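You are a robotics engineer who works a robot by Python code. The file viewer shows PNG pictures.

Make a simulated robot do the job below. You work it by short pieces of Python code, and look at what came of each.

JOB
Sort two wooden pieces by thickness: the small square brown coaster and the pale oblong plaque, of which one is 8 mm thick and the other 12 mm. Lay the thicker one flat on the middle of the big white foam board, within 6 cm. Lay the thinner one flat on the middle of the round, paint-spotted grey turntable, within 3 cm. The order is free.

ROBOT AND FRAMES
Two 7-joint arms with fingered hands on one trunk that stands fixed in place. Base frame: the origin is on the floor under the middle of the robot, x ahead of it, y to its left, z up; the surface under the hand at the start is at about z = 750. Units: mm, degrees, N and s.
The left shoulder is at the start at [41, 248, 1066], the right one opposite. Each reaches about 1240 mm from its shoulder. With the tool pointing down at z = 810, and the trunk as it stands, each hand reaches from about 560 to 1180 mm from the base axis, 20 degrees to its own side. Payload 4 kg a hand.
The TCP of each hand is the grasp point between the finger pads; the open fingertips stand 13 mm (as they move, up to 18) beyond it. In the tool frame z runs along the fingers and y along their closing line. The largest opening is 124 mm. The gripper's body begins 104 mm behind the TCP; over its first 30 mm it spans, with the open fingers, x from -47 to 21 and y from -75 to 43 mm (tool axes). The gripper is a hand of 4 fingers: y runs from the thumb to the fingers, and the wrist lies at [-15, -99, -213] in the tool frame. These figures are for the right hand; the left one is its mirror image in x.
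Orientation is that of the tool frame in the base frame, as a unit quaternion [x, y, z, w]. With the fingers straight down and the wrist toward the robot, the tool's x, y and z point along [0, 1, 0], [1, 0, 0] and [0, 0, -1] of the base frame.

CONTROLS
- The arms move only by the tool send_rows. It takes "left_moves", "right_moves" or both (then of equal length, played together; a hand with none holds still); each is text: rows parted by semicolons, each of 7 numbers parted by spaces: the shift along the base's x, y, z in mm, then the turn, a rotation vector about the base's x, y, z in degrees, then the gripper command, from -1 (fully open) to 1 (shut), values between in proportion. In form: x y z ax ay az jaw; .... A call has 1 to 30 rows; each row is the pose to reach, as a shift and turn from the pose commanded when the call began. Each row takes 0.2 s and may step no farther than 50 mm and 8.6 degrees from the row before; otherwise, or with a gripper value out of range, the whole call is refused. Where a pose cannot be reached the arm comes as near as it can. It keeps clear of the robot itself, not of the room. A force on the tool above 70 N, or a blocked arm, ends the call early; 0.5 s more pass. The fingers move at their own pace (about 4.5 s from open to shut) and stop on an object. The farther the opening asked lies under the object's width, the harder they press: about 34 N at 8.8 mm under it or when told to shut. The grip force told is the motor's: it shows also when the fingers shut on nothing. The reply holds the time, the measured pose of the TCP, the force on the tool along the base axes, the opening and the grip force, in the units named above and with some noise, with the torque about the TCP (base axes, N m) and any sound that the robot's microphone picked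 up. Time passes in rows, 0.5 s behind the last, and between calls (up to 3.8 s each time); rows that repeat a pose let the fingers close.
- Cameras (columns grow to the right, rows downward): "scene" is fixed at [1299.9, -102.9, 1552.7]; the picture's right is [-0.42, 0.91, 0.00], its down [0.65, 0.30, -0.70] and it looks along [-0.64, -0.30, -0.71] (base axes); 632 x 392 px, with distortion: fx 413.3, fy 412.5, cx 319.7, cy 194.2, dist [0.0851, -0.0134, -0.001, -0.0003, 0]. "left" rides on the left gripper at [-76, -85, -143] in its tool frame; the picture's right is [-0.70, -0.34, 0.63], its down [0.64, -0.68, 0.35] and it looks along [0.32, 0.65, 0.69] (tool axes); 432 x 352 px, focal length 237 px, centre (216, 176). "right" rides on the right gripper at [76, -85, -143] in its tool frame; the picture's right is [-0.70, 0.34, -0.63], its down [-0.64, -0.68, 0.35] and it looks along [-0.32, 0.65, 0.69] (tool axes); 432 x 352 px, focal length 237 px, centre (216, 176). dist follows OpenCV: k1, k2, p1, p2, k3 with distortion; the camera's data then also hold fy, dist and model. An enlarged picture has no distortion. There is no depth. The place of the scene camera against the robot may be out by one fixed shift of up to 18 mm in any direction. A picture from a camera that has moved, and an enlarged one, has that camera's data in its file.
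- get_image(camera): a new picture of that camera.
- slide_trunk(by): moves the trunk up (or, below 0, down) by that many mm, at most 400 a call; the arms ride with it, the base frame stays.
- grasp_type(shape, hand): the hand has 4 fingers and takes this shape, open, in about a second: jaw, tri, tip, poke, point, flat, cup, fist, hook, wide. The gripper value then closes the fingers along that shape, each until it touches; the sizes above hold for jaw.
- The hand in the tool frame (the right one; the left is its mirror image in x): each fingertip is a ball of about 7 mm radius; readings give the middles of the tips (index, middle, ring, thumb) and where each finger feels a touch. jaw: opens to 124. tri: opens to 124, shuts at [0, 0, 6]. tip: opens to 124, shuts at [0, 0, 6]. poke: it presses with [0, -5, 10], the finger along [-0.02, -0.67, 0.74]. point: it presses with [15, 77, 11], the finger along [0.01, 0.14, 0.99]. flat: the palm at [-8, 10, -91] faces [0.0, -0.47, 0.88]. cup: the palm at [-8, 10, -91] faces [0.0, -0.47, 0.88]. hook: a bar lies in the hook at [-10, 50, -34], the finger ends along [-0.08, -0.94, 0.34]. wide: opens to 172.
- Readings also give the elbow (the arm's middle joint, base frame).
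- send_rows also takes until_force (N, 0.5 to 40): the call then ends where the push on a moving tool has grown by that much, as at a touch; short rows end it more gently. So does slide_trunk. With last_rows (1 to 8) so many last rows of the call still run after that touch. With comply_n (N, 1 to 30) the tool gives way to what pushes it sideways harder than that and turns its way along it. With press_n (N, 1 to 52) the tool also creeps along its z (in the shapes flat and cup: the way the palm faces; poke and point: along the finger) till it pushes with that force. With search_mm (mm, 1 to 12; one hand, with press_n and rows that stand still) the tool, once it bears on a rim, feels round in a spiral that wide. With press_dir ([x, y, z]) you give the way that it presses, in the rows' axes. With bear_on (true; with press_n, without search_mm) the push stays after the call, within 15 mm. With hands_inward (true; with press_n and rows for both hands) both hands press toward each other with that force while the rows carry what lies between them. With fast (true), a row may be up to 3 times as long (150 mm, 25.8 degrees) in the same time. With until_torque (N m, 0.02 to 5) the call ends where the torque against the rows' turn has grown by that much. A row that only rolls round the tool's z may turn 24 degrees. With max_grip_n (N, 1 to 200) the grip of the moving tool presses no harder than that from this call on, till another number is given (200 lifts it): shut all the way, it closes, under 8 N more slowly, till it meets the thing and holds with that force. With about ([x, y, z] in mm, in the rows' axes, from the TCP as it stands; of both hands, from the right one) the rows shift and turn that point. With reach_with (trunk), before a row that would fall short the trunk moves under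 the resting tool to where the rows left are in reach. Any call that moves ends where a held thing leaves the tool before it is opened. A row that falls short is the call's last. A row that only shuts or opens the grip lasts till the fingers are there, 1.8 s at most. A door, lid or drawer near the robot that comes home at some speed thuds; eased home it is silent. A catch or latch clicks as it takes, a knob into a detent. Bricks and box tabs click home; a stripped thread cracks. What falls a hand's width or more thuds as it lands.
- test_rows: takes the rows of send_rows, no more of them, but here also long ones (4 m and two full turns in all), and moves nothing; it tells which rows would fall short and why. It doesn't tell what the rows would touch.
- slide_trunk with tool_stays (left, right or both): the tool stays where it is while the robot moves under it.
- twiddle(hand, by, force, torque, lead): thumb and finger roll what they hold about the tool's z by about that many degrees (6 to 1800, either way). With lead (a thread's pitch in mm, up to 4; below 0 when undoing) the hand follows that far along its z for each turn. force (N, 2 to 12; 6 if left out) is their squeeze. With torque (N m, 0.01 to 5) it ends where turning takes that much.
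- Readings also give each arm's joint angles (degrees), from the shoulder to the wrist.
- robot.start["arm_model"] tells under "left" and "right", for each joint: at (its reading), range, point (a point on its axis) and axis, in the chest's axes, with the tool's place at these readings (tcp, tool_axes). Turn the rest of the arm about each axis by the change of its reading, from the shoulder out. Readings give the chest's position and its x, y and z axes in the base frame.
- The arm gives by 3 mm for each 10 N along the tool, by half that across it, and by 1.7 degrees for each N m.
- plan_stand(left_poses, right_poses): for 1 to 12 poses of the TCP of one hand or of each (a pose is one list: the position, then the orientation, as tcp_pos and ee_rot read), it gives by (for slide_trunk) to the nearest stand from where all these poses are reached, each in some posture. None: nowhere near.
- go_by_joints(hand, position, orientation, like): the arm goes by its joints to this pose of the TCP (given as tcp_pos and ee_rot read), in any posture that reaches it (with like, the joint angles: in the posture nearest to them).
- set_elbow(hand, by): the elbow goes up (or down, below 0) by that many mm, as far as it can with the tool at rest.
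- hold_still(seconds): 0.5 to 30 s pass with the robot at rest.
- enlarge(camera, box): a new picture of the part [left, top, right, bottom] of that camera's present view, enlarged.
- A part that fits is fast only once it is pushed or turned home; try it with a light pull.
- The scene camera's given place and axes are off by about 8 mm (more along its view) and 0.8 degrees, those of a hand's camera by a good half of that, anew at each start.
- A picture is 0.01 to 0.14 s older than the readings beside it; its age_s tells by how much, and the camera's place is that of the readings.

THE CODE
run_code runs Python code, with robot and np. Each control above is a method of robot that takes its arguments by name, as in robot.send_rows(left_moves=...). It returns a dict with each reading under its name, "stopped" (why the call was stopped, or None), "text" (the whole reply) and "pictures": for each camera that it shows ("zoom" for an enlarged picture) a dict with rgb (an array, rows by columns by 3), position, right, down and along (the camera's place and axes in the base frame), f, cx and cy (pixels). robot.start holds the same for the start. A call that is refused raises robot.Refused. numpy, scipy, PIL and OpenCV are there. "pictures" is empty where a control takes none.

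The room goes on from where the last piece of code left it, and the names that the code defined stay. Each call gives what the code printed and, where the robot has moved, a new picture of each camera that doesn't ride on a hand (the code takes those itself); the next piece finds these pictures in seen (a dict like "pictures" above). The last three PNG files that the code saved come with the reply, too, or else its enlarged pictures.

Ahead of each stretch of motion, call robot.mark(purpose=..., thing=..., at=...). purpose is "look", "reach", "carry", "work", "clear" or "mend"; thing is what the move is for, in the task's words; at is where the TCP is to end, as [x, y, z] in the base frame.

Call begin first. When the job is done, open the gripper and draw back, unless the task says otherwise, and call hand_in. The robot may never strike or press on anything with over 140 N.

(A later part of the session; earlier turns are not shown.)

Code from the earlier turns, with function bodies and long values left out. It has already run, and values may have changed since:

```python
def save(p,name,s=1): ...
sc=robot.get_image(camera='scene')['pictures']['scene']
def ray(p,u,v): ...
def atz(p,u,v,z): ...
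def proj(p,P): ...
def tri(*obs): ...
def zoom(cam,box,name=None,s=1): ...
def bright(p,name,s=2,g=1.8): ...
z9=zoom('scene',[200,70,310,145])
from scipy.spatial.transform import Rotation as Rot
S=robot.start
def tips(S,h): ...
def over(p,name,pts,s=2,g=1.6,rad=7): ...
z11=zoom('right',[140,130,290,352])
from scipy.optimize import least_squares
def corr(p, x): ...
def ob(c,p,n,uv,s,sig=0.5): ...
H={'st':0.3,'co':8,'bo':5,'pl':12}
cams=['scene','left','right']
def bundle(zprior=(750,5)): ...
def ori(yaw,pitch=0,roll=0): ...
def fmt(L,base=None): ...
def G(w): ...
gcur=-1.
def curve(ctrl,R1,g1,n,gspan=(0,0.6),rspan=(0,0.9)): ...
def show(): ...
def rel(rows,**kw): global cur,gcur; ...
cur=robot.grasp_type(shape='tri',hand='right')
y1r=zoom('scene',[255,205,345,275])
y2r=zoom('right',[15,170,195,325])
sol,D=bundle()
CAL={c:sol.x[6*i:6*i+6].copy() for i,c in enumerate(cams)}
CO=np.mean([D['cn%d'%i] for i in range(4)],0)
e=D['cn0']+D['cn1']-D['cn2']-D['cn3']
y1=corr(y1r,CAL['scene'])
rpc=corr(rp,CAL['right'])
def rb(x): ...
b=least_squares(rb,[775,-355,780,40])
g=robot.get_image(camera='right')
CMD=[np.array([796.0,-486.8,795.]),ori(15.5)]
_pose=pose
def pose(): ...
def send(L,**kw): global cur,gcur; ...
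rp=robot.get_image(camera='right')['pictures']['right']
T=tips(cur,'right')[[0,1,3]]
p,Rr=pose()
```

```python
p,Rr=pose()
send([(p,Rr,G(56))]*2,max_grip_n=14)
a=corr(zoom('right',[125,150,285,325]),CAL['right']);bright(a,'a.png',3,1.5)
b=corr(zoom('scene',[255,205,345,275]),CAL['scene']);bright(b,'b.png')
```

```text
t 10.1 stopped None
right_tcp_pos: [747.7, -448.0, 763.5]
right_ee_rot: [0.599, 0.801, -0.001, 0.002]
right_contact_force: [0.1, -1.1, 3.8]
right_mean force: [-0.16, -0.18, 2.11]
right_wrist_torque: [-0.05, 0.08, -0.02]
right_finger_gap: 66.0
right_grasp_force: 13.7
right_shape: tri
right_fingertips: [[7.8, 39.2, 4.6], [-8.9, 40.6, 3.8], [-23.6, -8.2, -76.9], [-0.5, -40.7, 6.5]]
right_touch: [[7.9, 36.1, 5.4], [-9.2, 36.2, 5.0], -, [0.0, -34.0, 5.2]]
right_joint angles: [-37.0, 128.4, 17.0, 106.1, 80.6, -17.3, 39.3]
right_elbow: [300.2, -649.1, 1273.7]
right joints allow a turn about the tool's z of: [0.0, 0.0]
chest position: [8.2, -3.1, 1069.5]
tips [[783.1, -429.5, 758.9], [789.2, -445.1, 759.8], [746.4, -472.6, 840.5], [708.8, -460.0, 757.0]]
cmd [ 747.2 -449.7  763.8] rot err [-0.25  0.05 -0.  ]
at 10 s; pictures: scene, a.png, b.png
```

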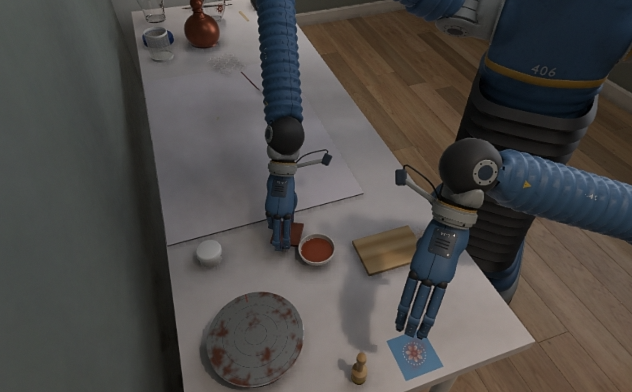

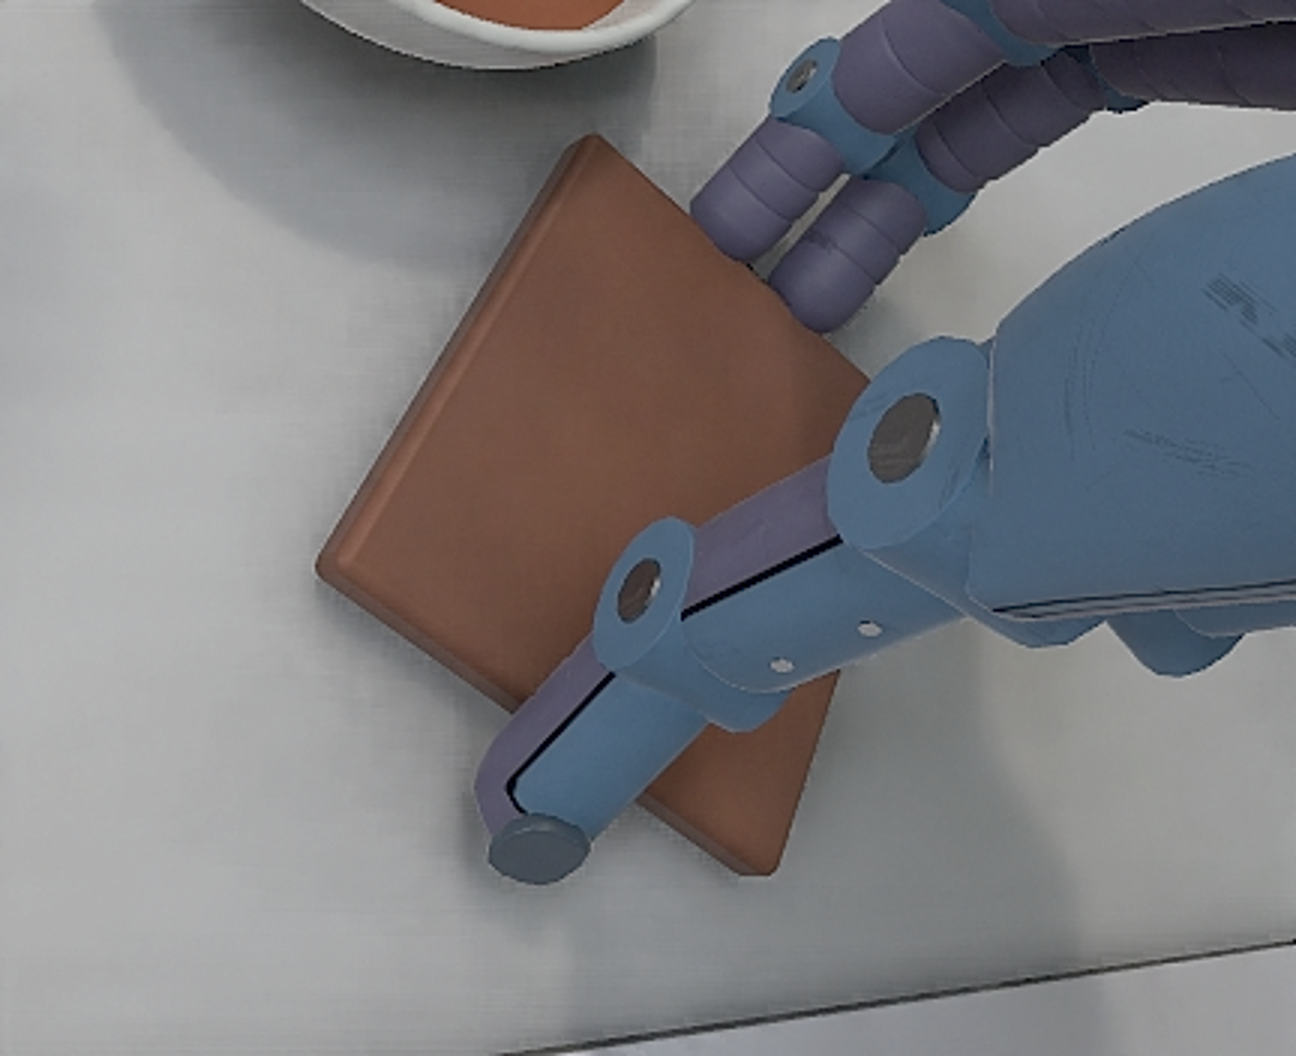

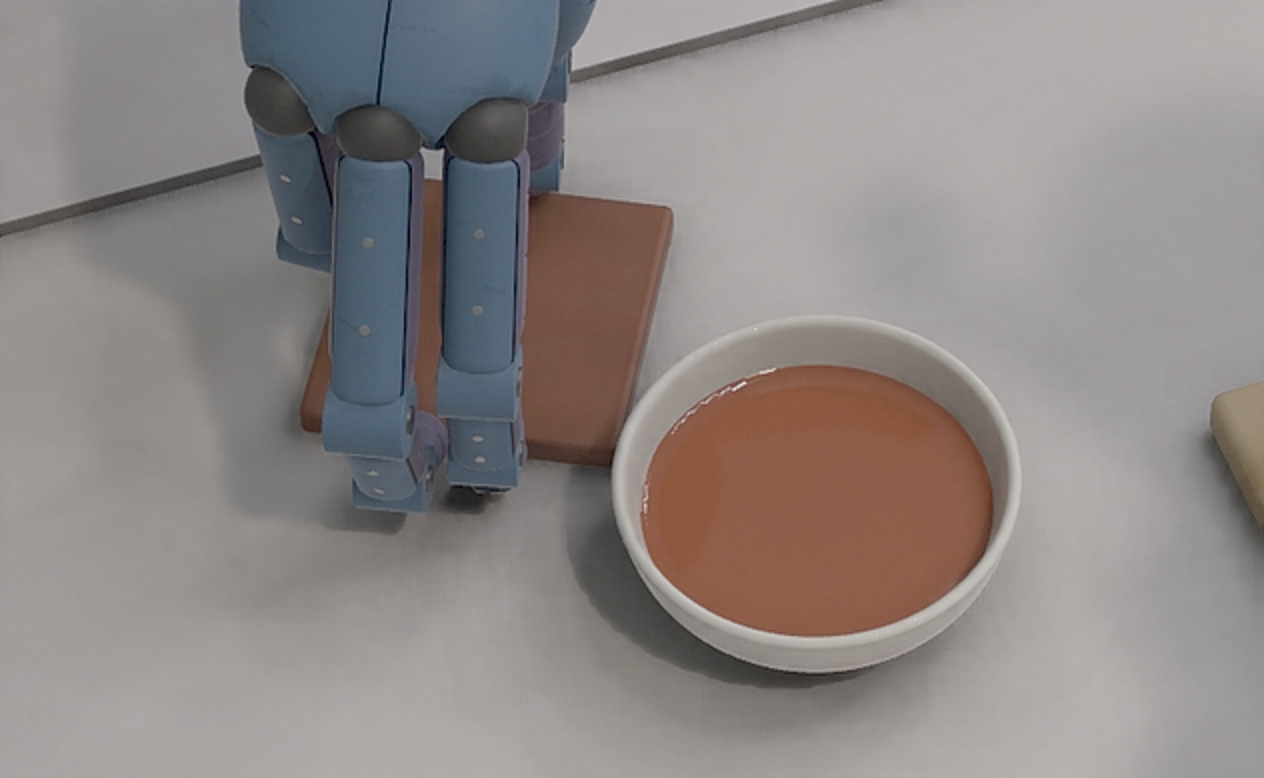

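```python
robot.mark(purpose='carry',thing='small square brown coaster',at=[1017,-368,817])
p,Rr=pose()
send(curve([p+[0,0,14],p+[3,-7,28]],Rr,gcur,5))
a=corr(zoom('right',[125,150,285,325]),CAL['right']);bright(a,'a.png',3,1.5)
b=corr(zoom('scene',[245,195,335,265]),CAL['scene']);bright(b,'b.png')
```

```text
t 11.5 stopped stopped in row 5 (right hand): the held thing left the tool; the commanded pose is now the measured one
right_tcp_pos: [751.0, -453.8, 790.8]
right_ee_rot: [0.599, 0.801, 0.0, 0.002]
right_contact_force: [0.2, -0.4, -0.4]
right_wrist_torque: [0.01, 0.02, -0.03]
right_finger_gap: 54.4
right_grasp_force: 0.0
right_shape: tri
right_fingertips: [[9.5, 33.7, 5.0], [-8.5, 33.7, 5.5], [-23.5, -9.8, -70.0], [-0.6, -35.8, 6.5]]
right_joint angles: [-34.1, 128.0, 16.5, 105.9, 87.9, -18.6, 32.3]
right_elbow: [288.5, -649.3, 1283.4]
right joints allow a turn about the tool's z of: [0.0, 0.0]
chest position: [8.3, -3.2, 1069.5]
stopped in row 5 (right hand): the held thing left the tool; the commanded pose is now the measured one
tips [[780.7, -435.2, 785.9], [785.7, -452.4, 785.4], [748.0, -478.9, 860.9], [716.9, -464.5, 784.2]]
cmd [ 751.  -453.8  790.8] rot err [0. 0. 0.]
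at 12 s; pictures: scene, a.png, b.png
```

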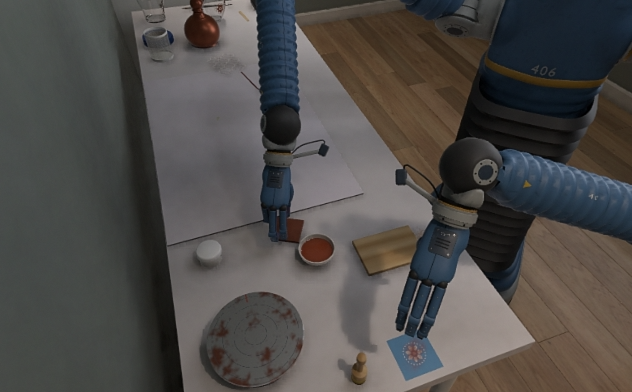

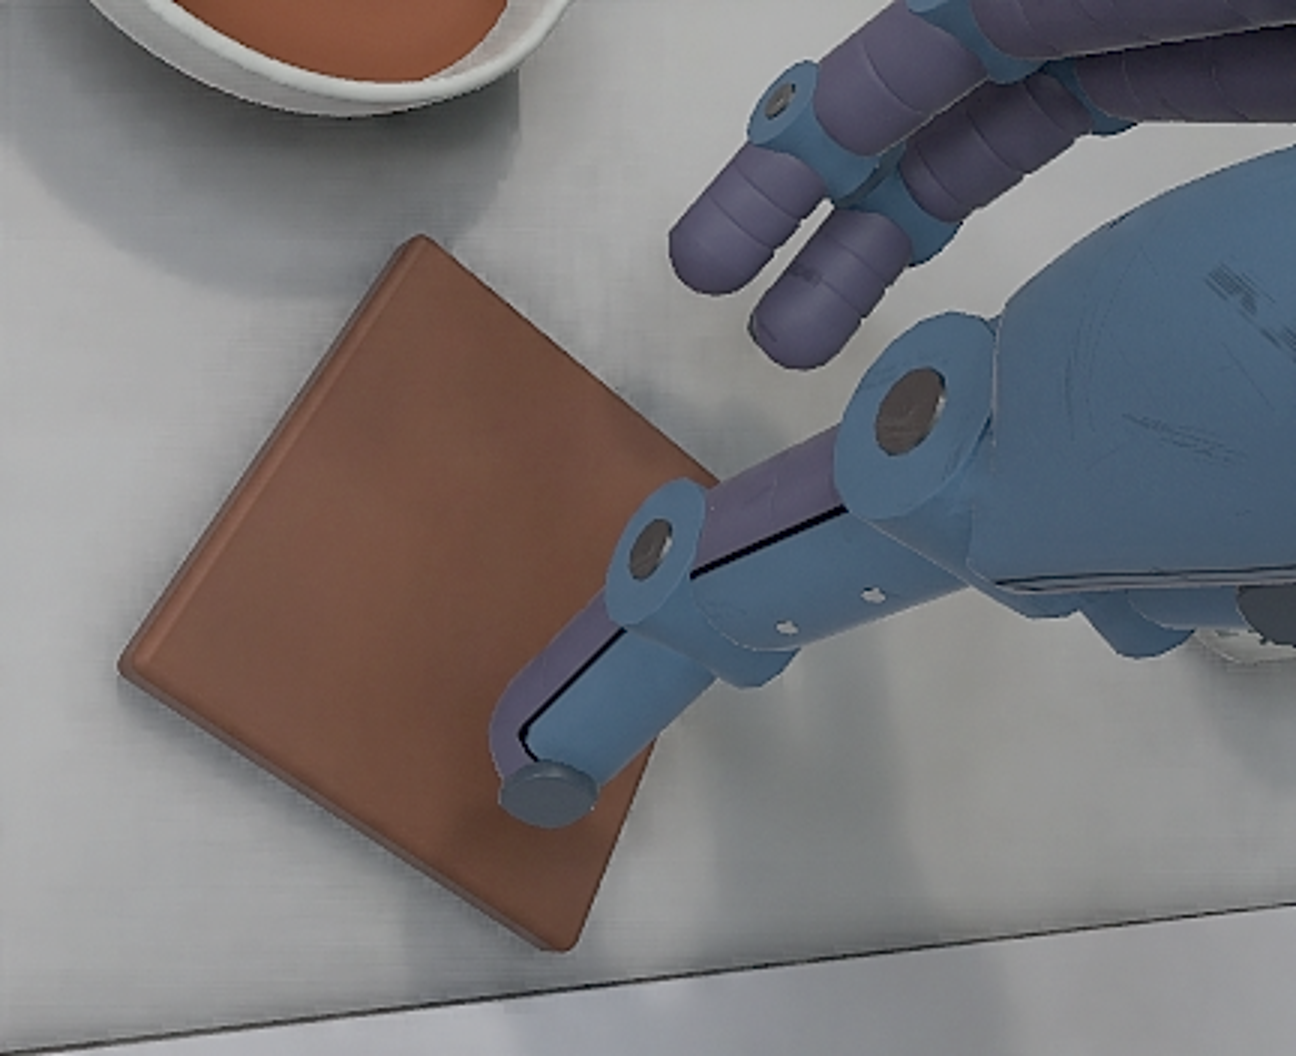

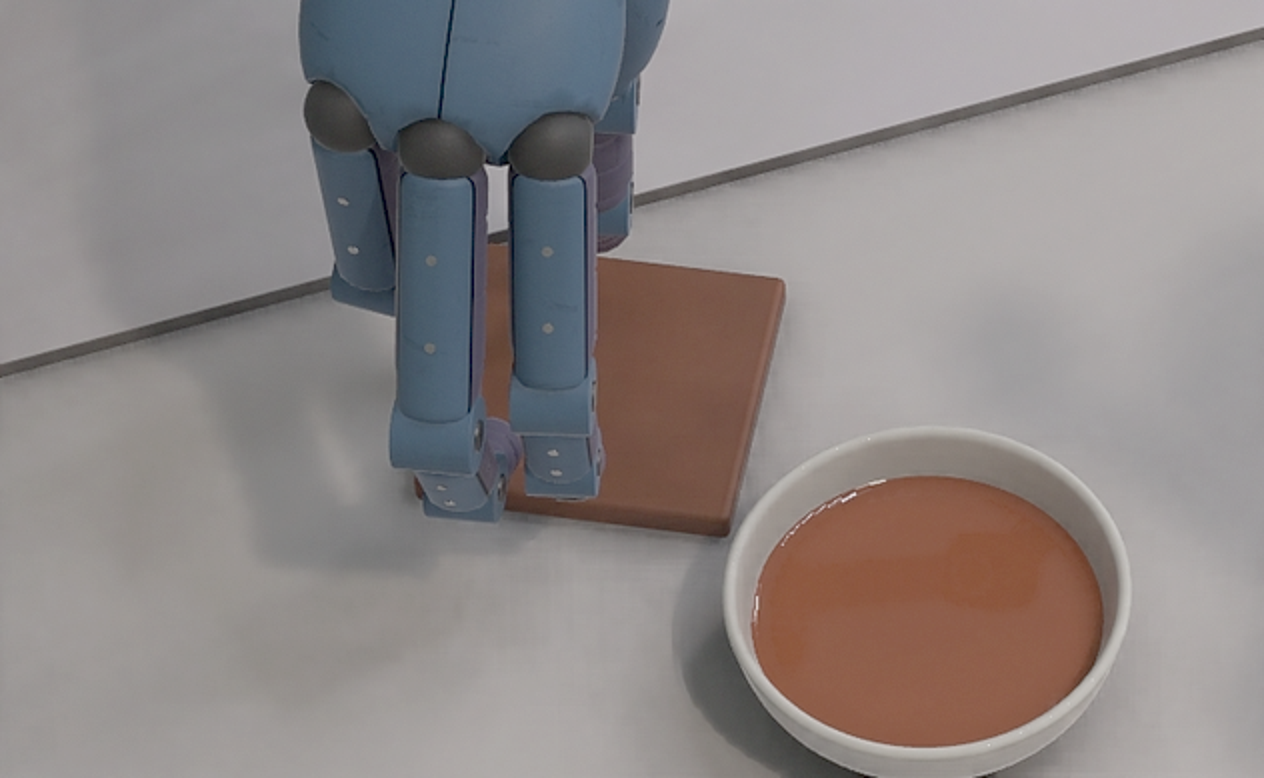

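```python
def toolpt(p,u,v,x,rd):
    o,d=ray(p,u,v); Rr=Rot.from_quat(rd['right_ee_rot']); o=Rr.inv().apply(o-np.array(rd['right_tcp_pos'])); d=Rr.inv().apply(d)
    return o+d*(x-o[0])/d[0]
for nm,(u,v),xs in [('thumb IP',(651,548),(6,8,10)),('thumb MCP',(909,410),(8,10,12)),('thumb tip',(550,735),(-.6,)),('nail',(547,795),(-.6,)),('idx tip',(716,248),(9.5,)),('idx DIP',(779,100),(16,18)),('mid tip',(802,322),(-8.5,))]:
    for x in xs: print(nm,toolpt(a,u/3,v/3,x,cur).round(1))
print('open')
z11c=corr(z11,CAL['right'])
for nm,(u,v),uv2 in [('thumb IP',(523,819),(652,207)),('thumb MCP',(780,638),(614,101)),('idx DIP',(767,88),(375,538)),('idx PIP',(882,22),(374,404))]:
    X,e=tri((z11c,u/3,v/3),(corr(z9,CAL['scene']),uv2[0]/2,uv2[1]/2))
    print(nm,Rot.from_quat(S['right_ee_rot']).inv().apply(X-np.array(S['right_tcp_pos'])).round(1),np.round(e,1))
for u,v in [(422,229),(131,664),(575,950)]: print(atz(a,u/3,v/3,758).round(1))
for u,v in [(785,278),(727,519)]: print(atz(b,u/2,v/2,758).round(1))
c=corr(zoom('right',[155,235,235,315]),CAL['right']);bright(c,'a.png',2,1.7)
c2=corr(zoom('right',[200,135,280,215]),CAL['right']);bright(c2,'b.png',2,1.7)
```

```text
thumb IP [  6. -18.  -8.]
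thumb IP [  8.  -19.9 -11.6]
thumb IP [ 10.  -21.9 -15.2]
thumb MCP [  8.  -10.9 -47.8]
thumb MCP [ 10.  -13.1 -50.4]
thumb MCP [ 12.  -15.4 -53. ]
thumb tip [ -0.6 -35.8   8.3]
nail [ -0.6 -43.    3.4]
idx tip [ 9.5 30.7  2.9]
idx DIP [16.  49.4 -8.4]
idx DIP [ 18.   45.  -12.5]
mid tip [-8.5 31.7  3.7]
open
thumb IP [ 10.  -59.1 -24. ] [0.7 0.7]
thumb MCP [ 14.3 -43.5 -61.8] [0.8 0.8]
idx DIP [ 16.9  70.4 -17.1] [0.9 0.9]
idx PIP [ 18.6  64.2 -48.3] [0.7 0.7]
[ 760.8 -410.5  758. ]
[ 694.5 -429.8  758. ]
[ 714.2 -495.7  758. ]
[ 695.1 -429.6  758. ]
[ 761.1 -410.5  758. ]
at 12 s; pictures: a.png, b.png
```

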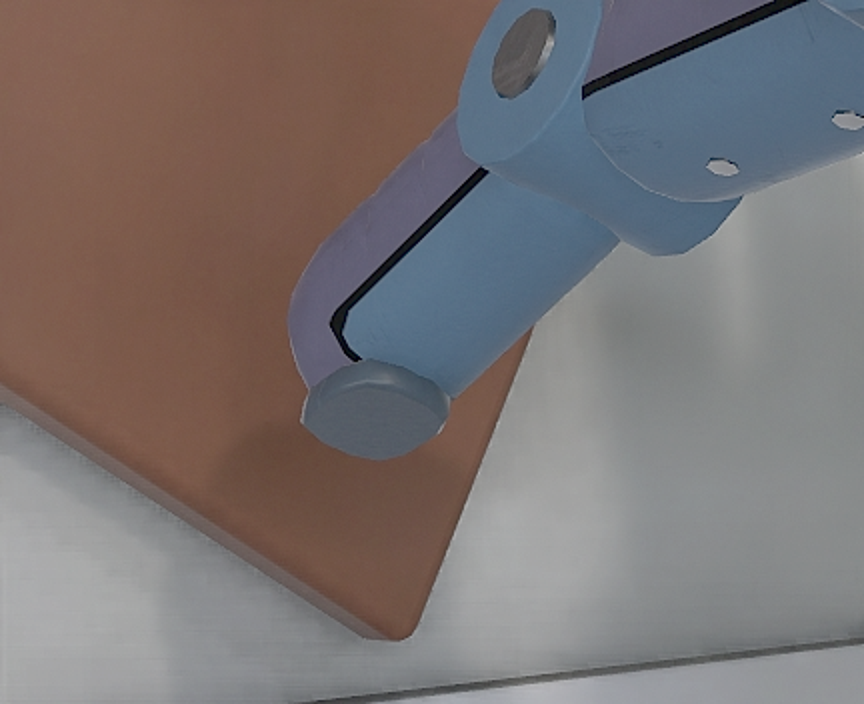

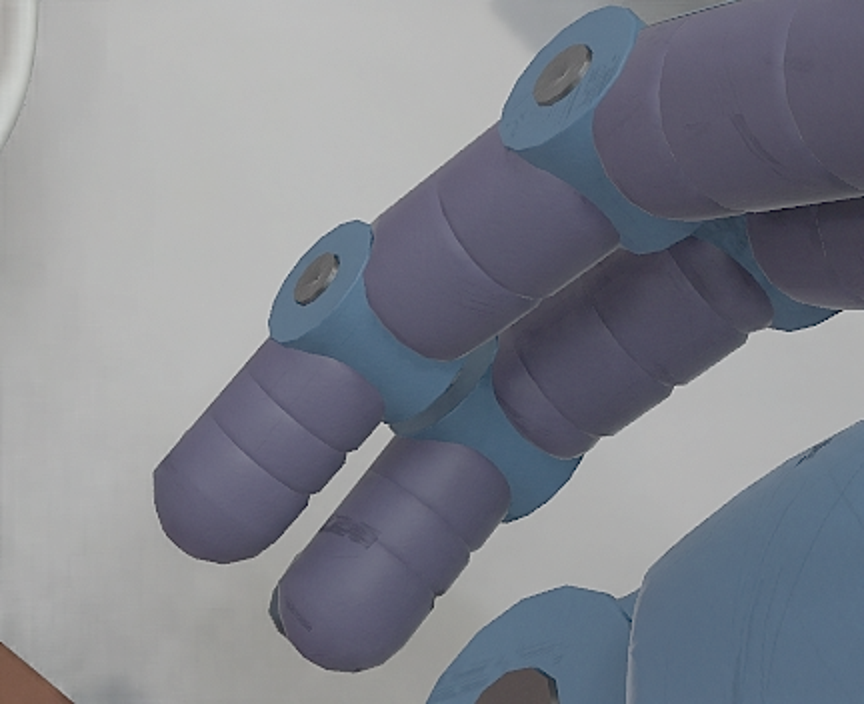

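```python
rd88=dict(right_tcp_pos=[796.3,-484.0,797.5],right_ee_rot=[0.605,0.796,0.001,0.002])
X,e=tri((corr(y2r,CAL['right']),1288/3,620/3),(corr(y1r,CAL['scene']),308/2,117/2))
print('IP88',Rot.from_quat(rd88['right_ee_rot']).inv().apply(X-np.array(rd88['right_tcp_pos'])).round(1),e)
for nm,pts in [('54',[(651,548),(909,410),(547,795)]),('66 loaded',[(638,590),(905,437),(538,850)])]:
    print(nm,[toolpt(a,u/3,v/3,x,cur).round(1).tolist() for (u,v),x in zip(pts,(10,14.3,-0.6))])
print('88',[toolpt(corr(y2r,CAL['right']),u/3,v/3,x,rd88).round(1).tolist() for (u,v),x in zip([(1288,620),(1156,950)],(10,-0.6))])
print('124',[toolpt(z11c,u/3,v/3,x,S).round(1).tolist() for (u,v),x in zip([(523,819),(780,638),(420,1004)],(10,14.3,-0.6))])
d=corr(zoom('scene',[255,200,310,250]),CAL['scene']);over(d,'a.png',tips(cur,'right'),2,1.8)
lp=robot.get_image(camera='left')['pictures']['left']
```

```text
IP88 [ 10.7 -36.1 -18.5] [np.float64(1.0548877950357256), np.float64(1.0548877950356506)]
54 [[10.0, -21.9, -15.2], [14.3, -17.9, -56.0], [-0.6, -43.0, 3.4]]
66 loaded [[10.0, -27.2, -16.2], [14.3, -21.0, -56.6], [-0.6, -49.1, 0.4]]
88 [[10.0, -36.5, -19.3], [-0.6, -60.3, -2.1]]
124 [[10.0, -59.3, -25.3], [14.3, -43.8, -62.9], [-0.6, -75.9, -2.0]]
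at 12 s; pictures: a.png
```

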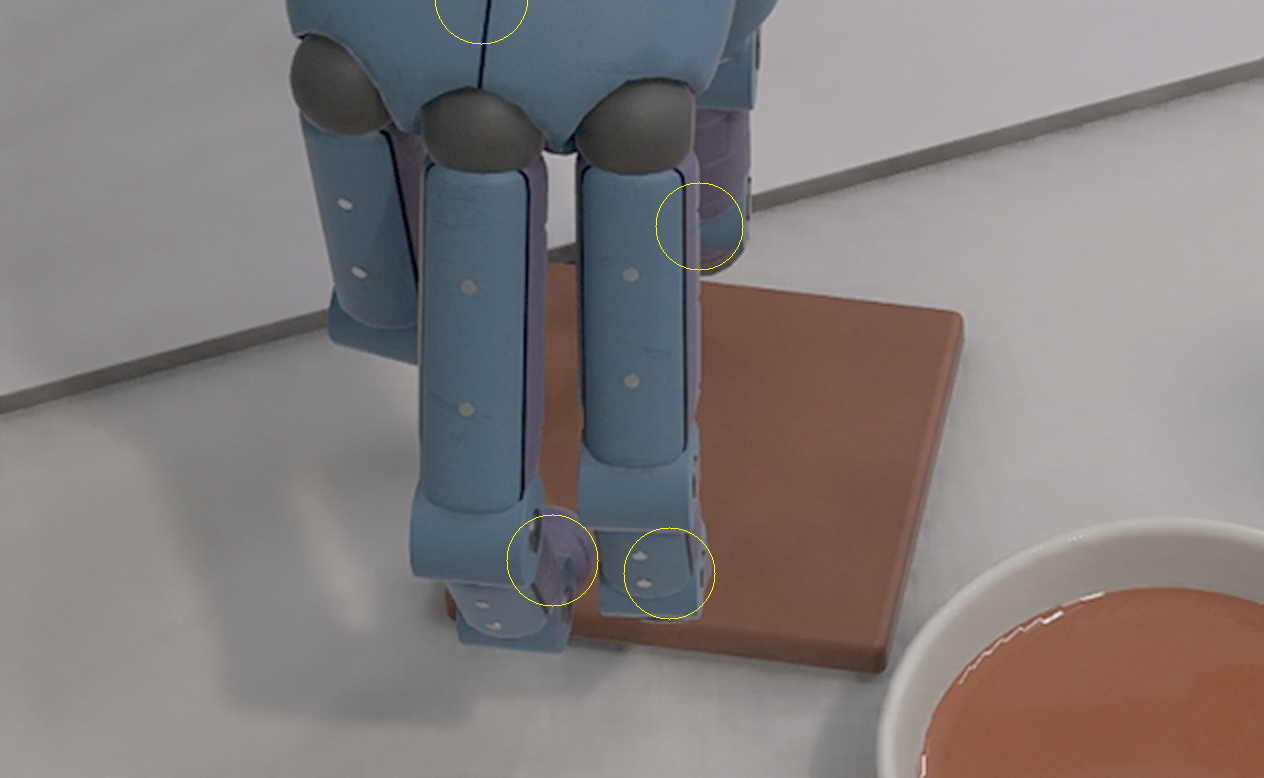

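```python
robot.mark(purpose='mend',thing='small square brown coaster',at=[738,-453,763])
CO=np.array([737.6,-453.1,758])
L=curve([[739,-453,788],[738.3,-453.2,776]],ori(16.3),G(81),6,gspan=(0,0.2))
send(L)
p,Rr=pose()
e=p-np.array(cur['right_tcp_pos']); print(e)
if cur['right_finger_gap']>78 and np.linalg.norm(e[:2])<3:
    send([(p+[e[0],e[1],e[2]-d],Rr,gcur) for d in [3,7,10,11.5,12.5,13.5,14.5,15.5,16.5]],until_force=3.5)
a=corr(zoom('right',[125,150,285,325]),CAL['right']);bright(a,'a.png',2,1.5)
```

```text
t 13.0 stopped None
right_tcp_pos: [737.2, -455.1, 776.9]
right_ee_rot: [0.599, 0.801, 0.0, 0.002]
right_contact_force: [0.3, 0.0, -0.2]
right_wrist_torque: [0.01, -0.02, 0.0]
right_finger_gap: 81.3
right_grasp_force: 0.1
right_shape: tri
right_fingertips: [[8.9, 48.3, 4.5], [-9.3, 48.3, 5.8], [-23.3, -10.2, -66.8], [0.1, -48.0, 4.4]]
right_joint angles: [-34.3, 127.2, 15.7, 107.5, 82.2, -18.0, 37.2]
right_elbow: [285.9, -658.4, 1277.3]
right joints allow a turn about the tool's z of: [0.0, 0.0]
chest position: [8.5, -3.2, 1069.4]
tips [[781.0, -432.9, 772.5], [786.2, -450.4, 771.2], [733.8, -480.2, 843.7], [691.1, -468.6, 772.4]]
cmd [ 738.3 -453.2  776. ] rot err [-0.14 -0.18  0.12]
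[ 1.1  1.9 -0.9]
t 15.1 stopped stopped in row 8 (right hand): the force on the tool changed by as much as was asked; the commanded pose now lies on the row's line, as far along as the tool got
right_tcp_pos: [739.3, -450.3, 762.6]
right_ee_rot: [0.598, 0.802, 0.002, 0.002]
right_contact_force: [0.3, -0.4, 1.3]
right_wrist_torque: [-0.02, -0.03, 0.01]
right_finger_gap: 81.2
right_grasp_force: 0.0
right_shape: tri
right_fingertips: [[7.6, 48.1, 4.4], [-9.5, 47.0, 5.5], [-23.3, -10.2, -66.8], [0.1, -48.0, 4.4]]
right_touch: [-, [-11.7, 46.2, 13.2], -, -]
right_joint angles: [-36.1, 127.1, 16.4, 107.1, 78.9, -17.5, 40.0]
right_elbow: [292.4, -656.6, 1270.6]
right joints allow a turn about the tool's z of: [0.0, 0.0]
chest position: [8.3, -3.2, 1069.4]
stopped in row 8 (right hand): the force on the tool changed by as much as was asked; the commanded pose now lies on the row's line, as far along as the tool got
tips [[783.3, -429.3, 758.5], [787.1, -446.0, 757.4], [735.8, -475.6, 829.4], [693.3, -463.9, 757.9]]
cmd [ 739.3 -450.3  762.6] rot err [0. 0. 0.]
at 15 s; pictures: scene, a.png
```

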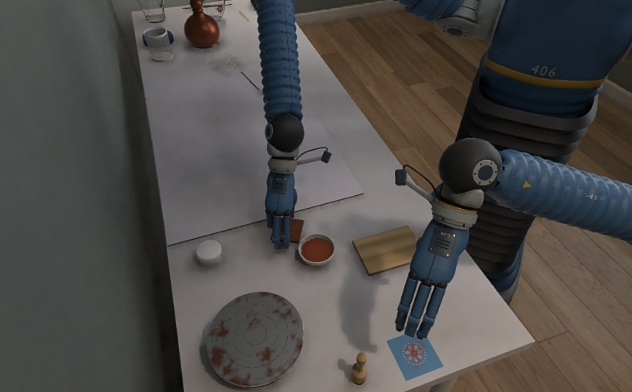

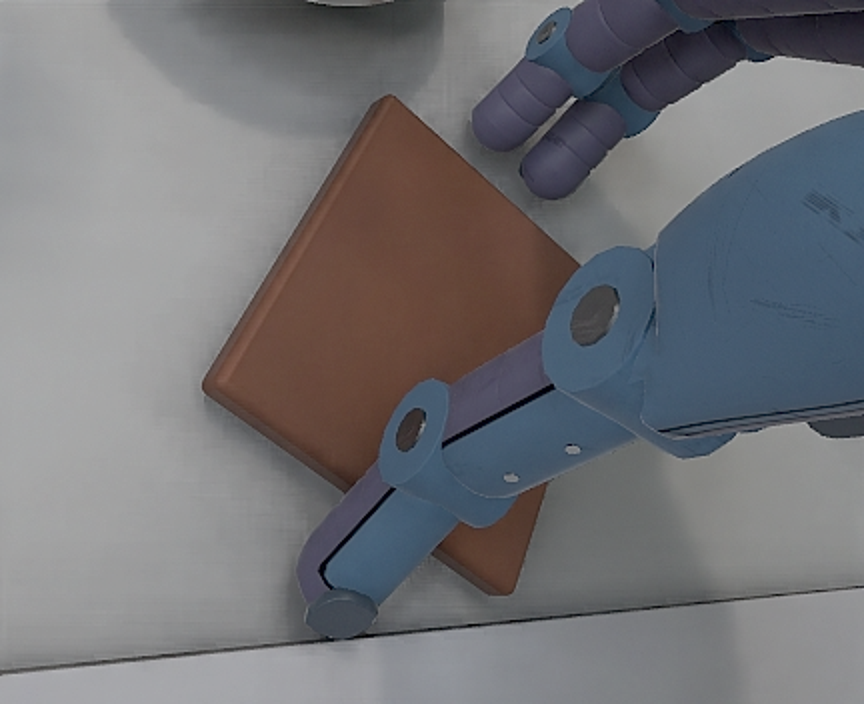

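```python
p,Rr=pose()
send([(p,Rr,G(62))]*4,max_grip_n=4)
a0=corr(zoom('right',[125,150,285,325]),CAL['right']);bright(a0,'a.png',2,1.5)
```

```text
t 16.7 stopped None
right_tcp_pos: [739.2, -450.2, 762.8]
right_ee_rot: [0.599, 0.801, 0.0, 0.001]
right_contact_force: [0.7, -1.0, 1.6]
right_mean force: [-0.02, -0.01, 1.26]
right_wrist_torque: [-0.01, 0.04, 0.0]
right_finger_gap: 67.9
right_grasp_force: 3.5
right_shape: tri
right_fingertips: [[7.5, 42.0, 4.5], [-8.8, 41.5, 4.8], [-23.6, -8.3, -75.4], [0.1, -42.1, 5.1]]
right_touch: [[10.2, 37.6, 6.3], [-9.1, 36.1, 5.2], -, [-0.1, -34.8, 4.6]]
right_joint angles: [-36.1, 127.2, 16.4, 107.1, 79.4, -17.5, 39.7]
right_elbow: [293.4, -654.4, 1270.1]
right joints allow a turn about the tool's z of: [0.0, 0.0]
chest position: [8.3, -3.1, 1069.5]
tips [[777.4, -431.1, 758.3], [781.5, -446.9, 758.1], [737.8, -475.1, 838.2], [698.8, -462.0, 757.6]]
cmd [ 739.3 -450.3  762.6] rot err [-0.11  0.23 -0.16]
at 17 s; pictures: scene, a.png
```

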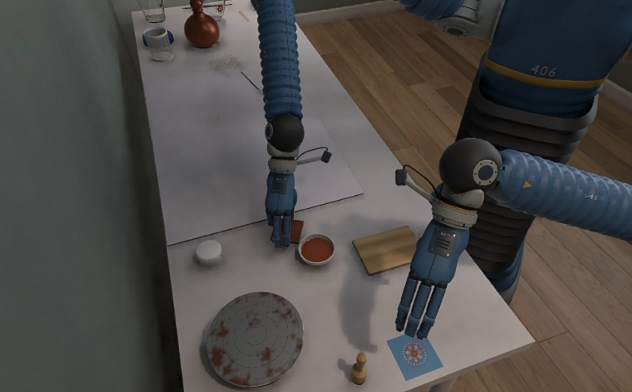

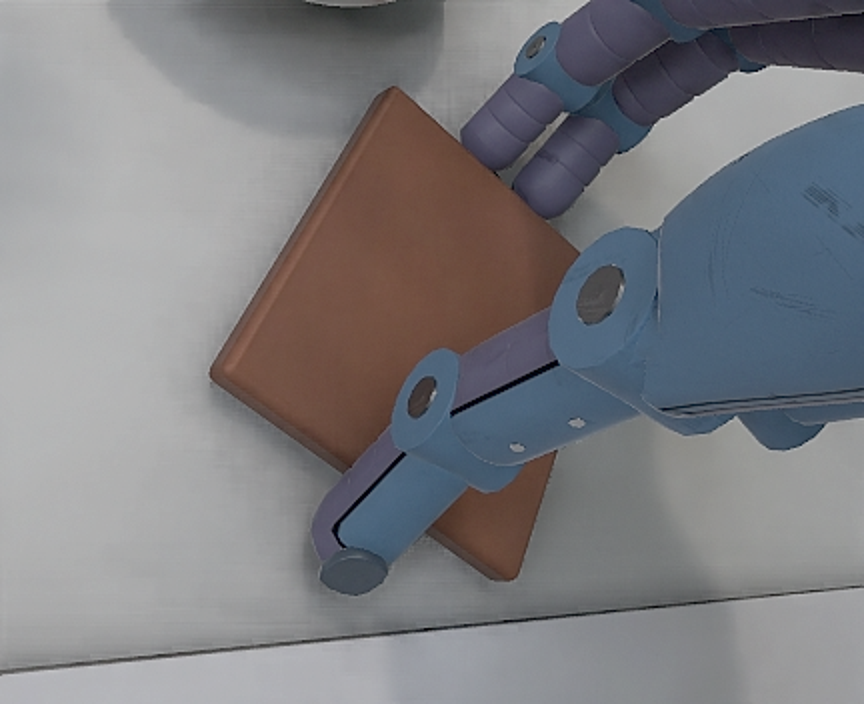

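```python
robot.mark(purpose='carry',thing='small square brown coaster',at=[1017,-368,816])
p,Rr=pose()
send(curve([p+[0,0,10]],Rr,gcur,4))
a=corr(zoom('right',[125,150,285,325]),CAL['right']);bright(a,'a.png',2,1.5)
b=corr(zoom('scene',[245,195,335,265]),CAL['scene']);bright(b,'b.png')
```

```text
t 18.1 stopped stopped in row 4 (right hand): the held thing left the tool; the commanded pose is now the measured one
right_tcp_pos: [738.9, -453.8, 772.8]
right_ee_rot: [0.599, 0.801, 0.001, 0.001]
right_contact_force: [-0.5, -0.4, 0.3]
right_wrist_torque: [0.02, -0.02, -0.01]
right_finger_gap: 61.4
right_grasp_force: 0.1
right_shape: tri
right_fingertips: [[8.5, 38.1, 5.4], [-8.2, 38.4, 4.4], [-22.8, -10.9, -67.1], [0.2, -38.1, 6.1]]
right_joint angles: [-34.8, 127.3, 16.0, 107.3, 81.4, -17.9, 38.1]
right_elbow: [287.6, -656.0, 1279.3]
right joints allow a turn about the tool's z of: [0.0, 0.0]
chest position: [8.4, -3.2, 1069.4]
stopped in row 4 (right hand): the held thing left the tool; the commanded pose is now the measured one
tips [[773.1, -434.9, 767.5], [778.1, -450.8, 768.5], [734.7, -478.8, 839.9], [702.3, -464.4, 766.6]]
cmd [ 738.9 -453.8  772.8] rot err [0. 0. 0.]
at 18 s; pictures: scene, a.png, b.png
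```

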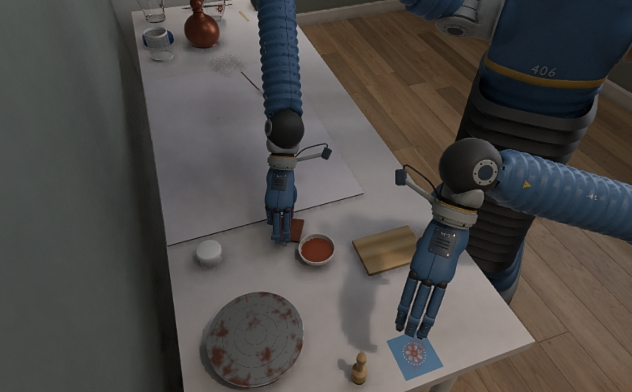

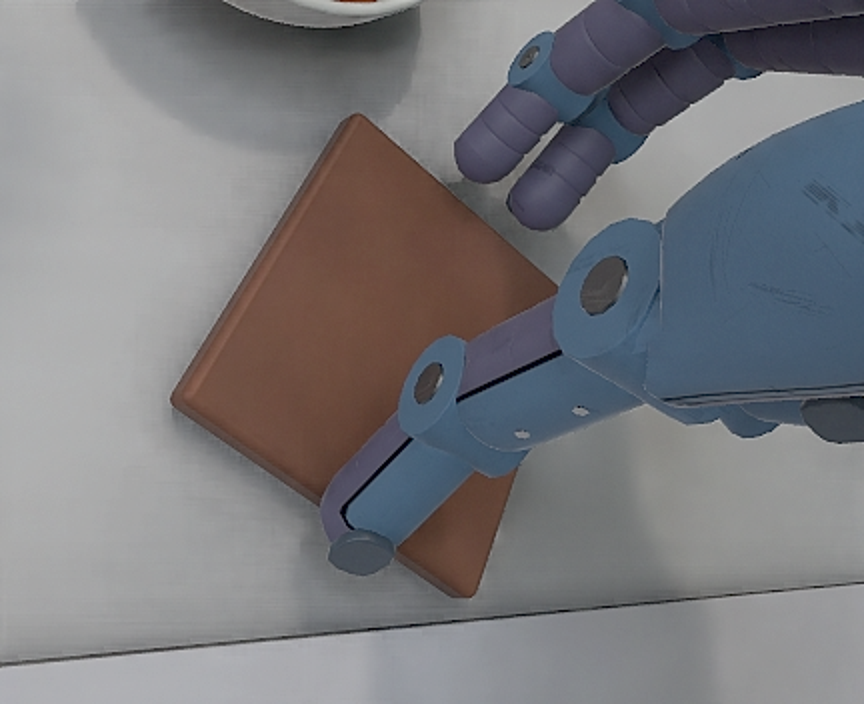

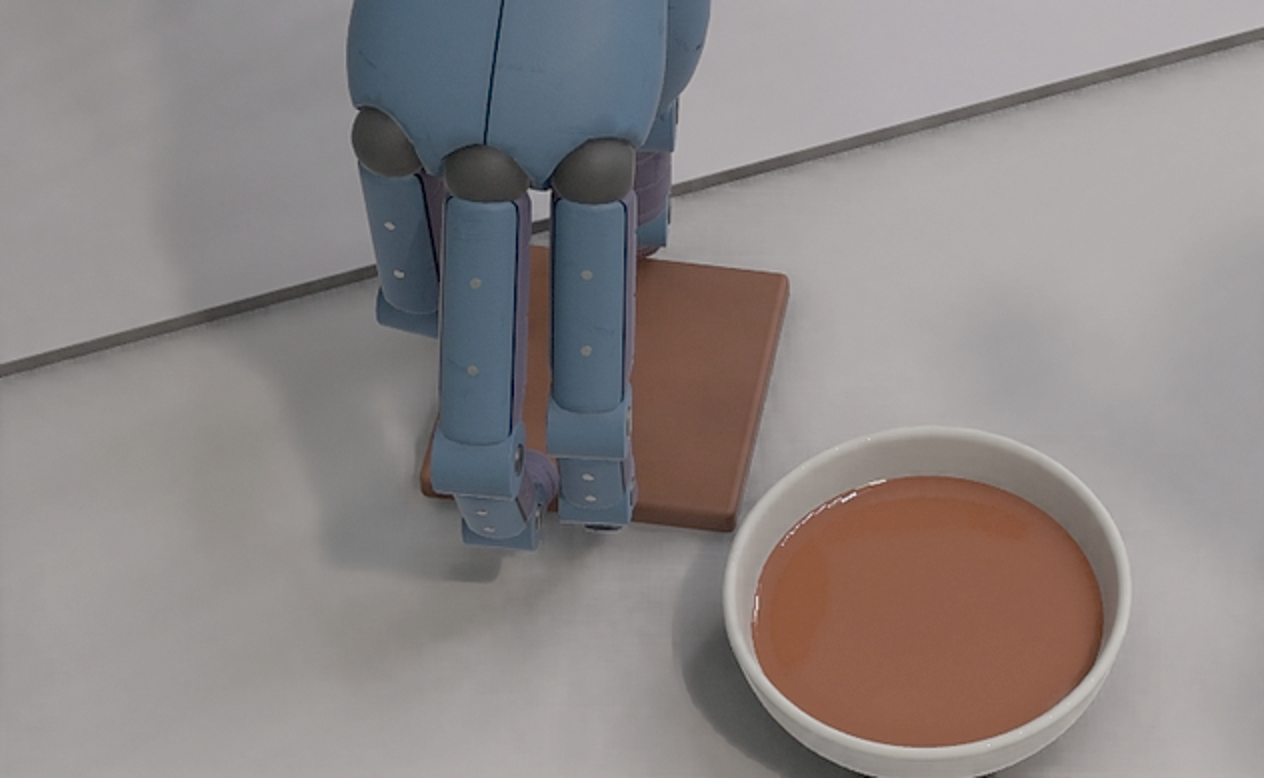

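```python
e1=corr(zoom('scene',[330,110,450,235]),CAL['scene']);bright(e1,'a.png',2,1.4)
NV=np.array([1,-1,0])/2**.5; SV=np.array([1,1,0])/2**.5
def ns(P): return np.array([np.dot(P,NV),np.dot(P,SV),P[2]])
def W(n_,s_,z): return n_*NV+s_*SV+np.array([0,0,z])
im=np.asarray(e1['rgb']).astype(float)
for v in range(10,170,25):
    row=im[v]; sat=(row[:,0]-row[:,2])/(row.sum(1)+1); u=np.argmax(sat>0.07); print(v,u,ns(atz(e1,u,v,750)).round(1))
print('corner',ns(atz(corr(sc,CAL['scene']),535,341.5,750)))
pp=[atz(a,u/2,v/2,758) for u,v in [(359,110),(181,399),(474,598)]]
print(np.round(pp,1)); CO=(pp[0]+pp[2])/2; print(CO,ns(CO),np.degrees(np.arctan2(*(pp[0]-pp[1])[[1,0]])))
print('board',ns(D['bo0']),ns(D['bo1']),'plaque',[ns(D['pl%d'%i]).round(1) for i in range(3)])
print(ori(-45,20).apply([0,-50,0]),ori(-45,-20).apply([0,-50,0]))
L=[(W(830,205,763),ori(-45),0),(W(700,205,763),ori(-45),0),(W(600,205,763),ori(-45),0),(W(500,205,763),ori(-45),0),(W(500,205,748),ori(-45,-20),0),(W(500,205,860),ori(-45,-20),0),([1017,-368,870],ori(-20,0),0),([1017,-368,817],ori(-20,0),0)]
print(robot.test_rows(right_moves=fmt(L))['text'])
L=[([738,-453,850],ori(16),0),(W(635,340,850),ori(44),0),(W(635,340,763),ori(44),0),(W(570,320,763),ori(0),0),(W(510,300,763),ori(-45),0),(W(510,300,748),ori(-45,-16),0),(W(510,300,830),ori(-45,-16),0),([448,-778,830],ori(-45,0),0),([448,-778,768],ori(-45,0),0)]
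print(robot.test_rows(right_moves=fmt(L))['text'])
```

```text
10 232 [ 464.9 -191.   750. ]
35 251 [ 464.5 -143.7  750. ]
60 269 [465.1 -98.8 750. ]
85 288 [464.8 -55.5 750. ]
110 88 [664.3 -86.5 750. ]
135 325 [465.   25.4 750. ]
160 344 [464.7  63.5 750. ]
corner [466.39207907 629.69800677 750.        ]
[[ 758.8 -409.9  758. ]
 [ 692.2 -429.5  758. ]
 [ 712.1 -495.2  758. ]]
[ 735.44827308 -452.54557859  758.        ] [840.03850853 200.04241369 758.        ] 16.37851691055819
board [1121.12697491  148.71252902  754.74923569] [614.10233272 149.78926402 754.74923569] plaque [array([708.2, 290.7, 761.7]), array([559.7, 292.9, 761.7]), array([709.7, 388.4, 761.7])]
[-33.22315122  33.22315122  17.10100717] [-33.22315122  33.22315122 -17.10100717]
right hand would fall short: row 6 (row 6: joint 1, 2, 4, 6 at its end (1 is at the shoulder); short by 81.0 mm and 0.0 degrees; another posture of the arm reaches the last pose; with reach_with the robot looks for a place from which the rows are in reach)
right fingertips at the last pose, as now bent (base frame): [[1056.0, -372.0, 812.0], [1050.0, -388.0, 813.0], [999.0, -384.0, 884.0], [981.0, -354.0, 811.0]]
right hand would fall short: row 6, 7 (row 6: joint 1, 2 at its end (1 is at the shoulder); short by 10.0 mm and 9.0 degrees; another posture of the arm reaches the last pose; with reach_with the robot looks for a place from which the rows are in reach)
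right fingertips at the last pose, as now bent (base frame): [[481.0, -798.0, 763.0], [469.0, -810.0, 764.0], [424.0, -785.0, 835.0], [421.0, -750.0, 762.0]]
at 18 s; pictures: scene, a.png
```

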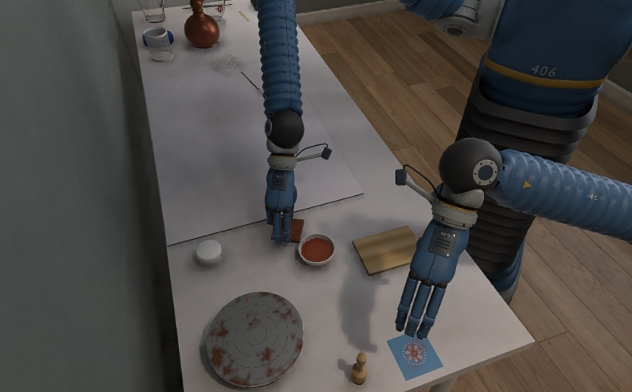

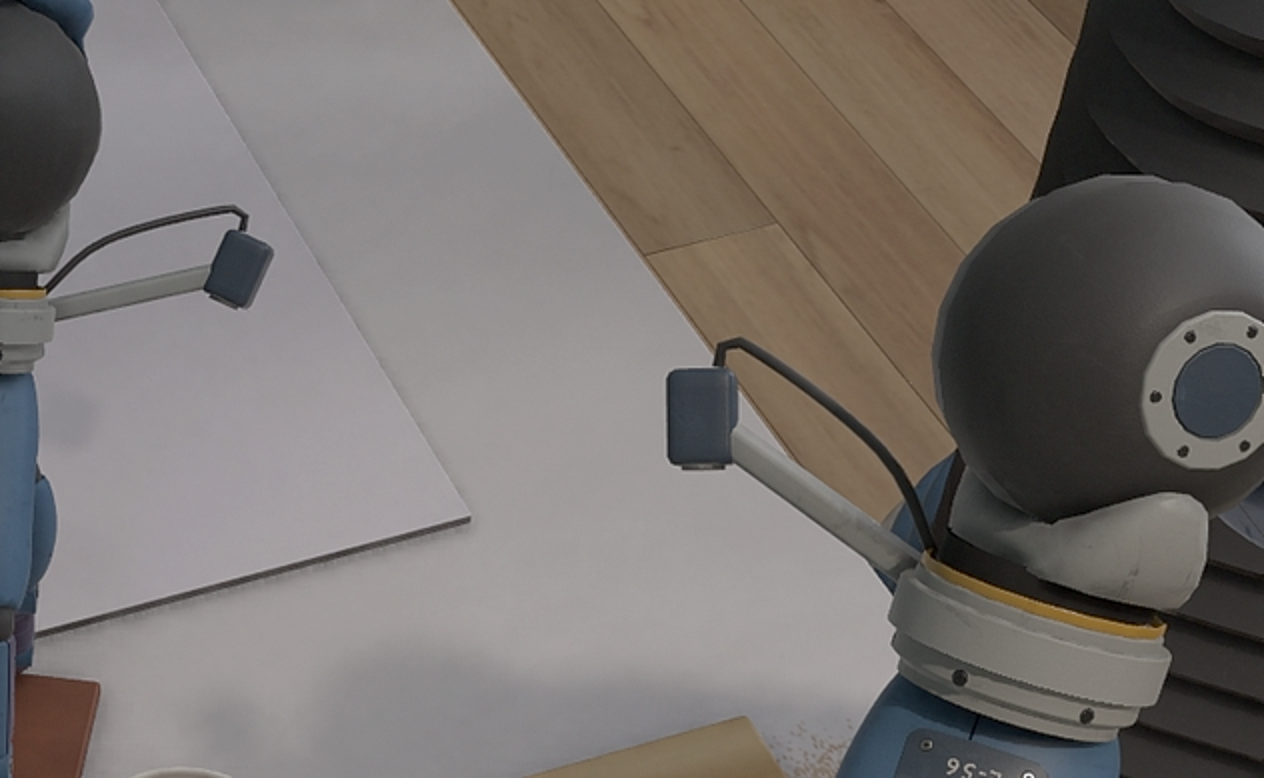

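```python
def tcp_for(fn,fs,fz,yaw,pit,w):
    Rr=ori(yaw,pit); return W(fn,fs,fz)-Rr.apply([0,w/2+7,5.2]),Rr
for s_ in (205,170,120):
  for yaw in (-45,):
    L=[(W(830,205,763),ori(yaw),0),(W(700,205,763),ori(yaw),0),(W(580,205,763),ori(yaw),0),(W(490,s_,763),ori(yaw),0),
       (*tcp_for(533,s_,758,yaw,-21,100),0),(*tcp_for(530,s_,757.5,yaw,-21,81),0),(*tcp_for(532,s_,772,yaw,-20,81),0),(*tcp_for(545,s_,800,yaw,-12,81),0),(W(560,s_+20,840),ori(-40,-4),0),([1017,-368,870],ori(-20,0),0),([1017,-368,817],ori(-20,0),0)]
    print(s_,yaw,robot.test_rows(right_moves=fmt(L))['text'].split('\n')[0])
AM=robot.start['arm_model']['right']
def fk(q,rd=None,dz=0):
    rd=rd or cur
    Rm=np.eye(3);t=np.zeros(3);P=[]
    for i in range(7):
        pt=np.array(AM['point'][i]);ax=np.array(AM['axis'][i]);P.append(Rm@pt+t)
        Ri=Rot.from_rotvec(ax/np.linalg.norm(ax)*np.radians(q[i]-AM['at'][i])).as_matrix()
        t=t+Rm@(pt-Ri@pt);Rm=Rm@Ri
    C=np.array(rd['chest axes']).T;c=np.array(rd['chest position'])+[0,0,dz]
    return C@(Rm@np.array(AM['tcp'])+t)+c,Rot.from_matrix(C@Rm@np.array(AM['tool_axes']).T),[C@p+c for p in P]
q0=np.array(cur['right_joint angles']); f=fk(q0); print(f[0],f[1].as_quat(),f[2][3])
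def ik(p,Rr,q,ez=None,dz=0):
    def r_(x):
        f=fk(x,dz=dz); o=list(f[0]-p)+list(np.degrees((f[1]*Rr.inv()).as_rotvec())*5)+list((x-q)*0.01)
        if ez is not None:o.append((f[2][3][2]-ez)*0.3)
        return o
    x=least_squares(r_,q).x; return x,fk(x,dz=dz)[2][3]
p_,R_=tcp_for(533,205,758,-45,-21,100)
for ez in (1280,1200,1100,1000,900):
    x,el=ik(p_,R_,q0,ez); print(ez,x.round(0),el.round(0))
```

```text
205 -45 right hand would fall short: row 5, 6, 7 (row 5: joint 1, 2, 4 at its end (1 is at the shoulder); short by 8.0 mm and 7.0 degrees; another posture of the arm reaches the last pose; with reach_with the robot looks for a place from which the rows are in reach)
170 -45 right hand would fall short: row 4, 5, 6, 7, 8, 9 (row 4: joint 4 at its end (1 is at the shoulder); short by 20.0 mm and 0.0 degrees; another posture of the arm reaches the last pose; with reach_with the robot looks for a place from which the rows are in reach)
120 -45 right hand would fall short: row 4, 5, 6, 7, 8, 9 (row 4: joint 4 at its end (1 is at the shoulder); short by 60.0 mm and 0.0 degrees; another posture of the arm reaches the last pose; with reach_with the robot looks for a place from which the rows are in reach)
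[ 736.45809997 -448.60493079  781.30770666] [0.59910467 0.80065515 0.00101427 0.004888  ] [ 290.29951694 -653.83685747 1276.664937  ]
1280 [-53. 167.  35. 143.  60. -98. 175.] [ 508. -345. 1280.]
1200 [ -62.  156.   44.  143.   55. -110.  167.] [ 511. -431. 1200.]
1100 [ -75.  147.   56.  143.   47. -122.  156.] [ 497. -501. 1100.]
1000 [ -89.  142.   70.  143.   36. -131.  144.] [ 467. -542. 1000.]
900 [-105.  139.   86.  143.   22. -138.  127.] [ 425. -560.  900.]
at 18 s; pictures: scene
```

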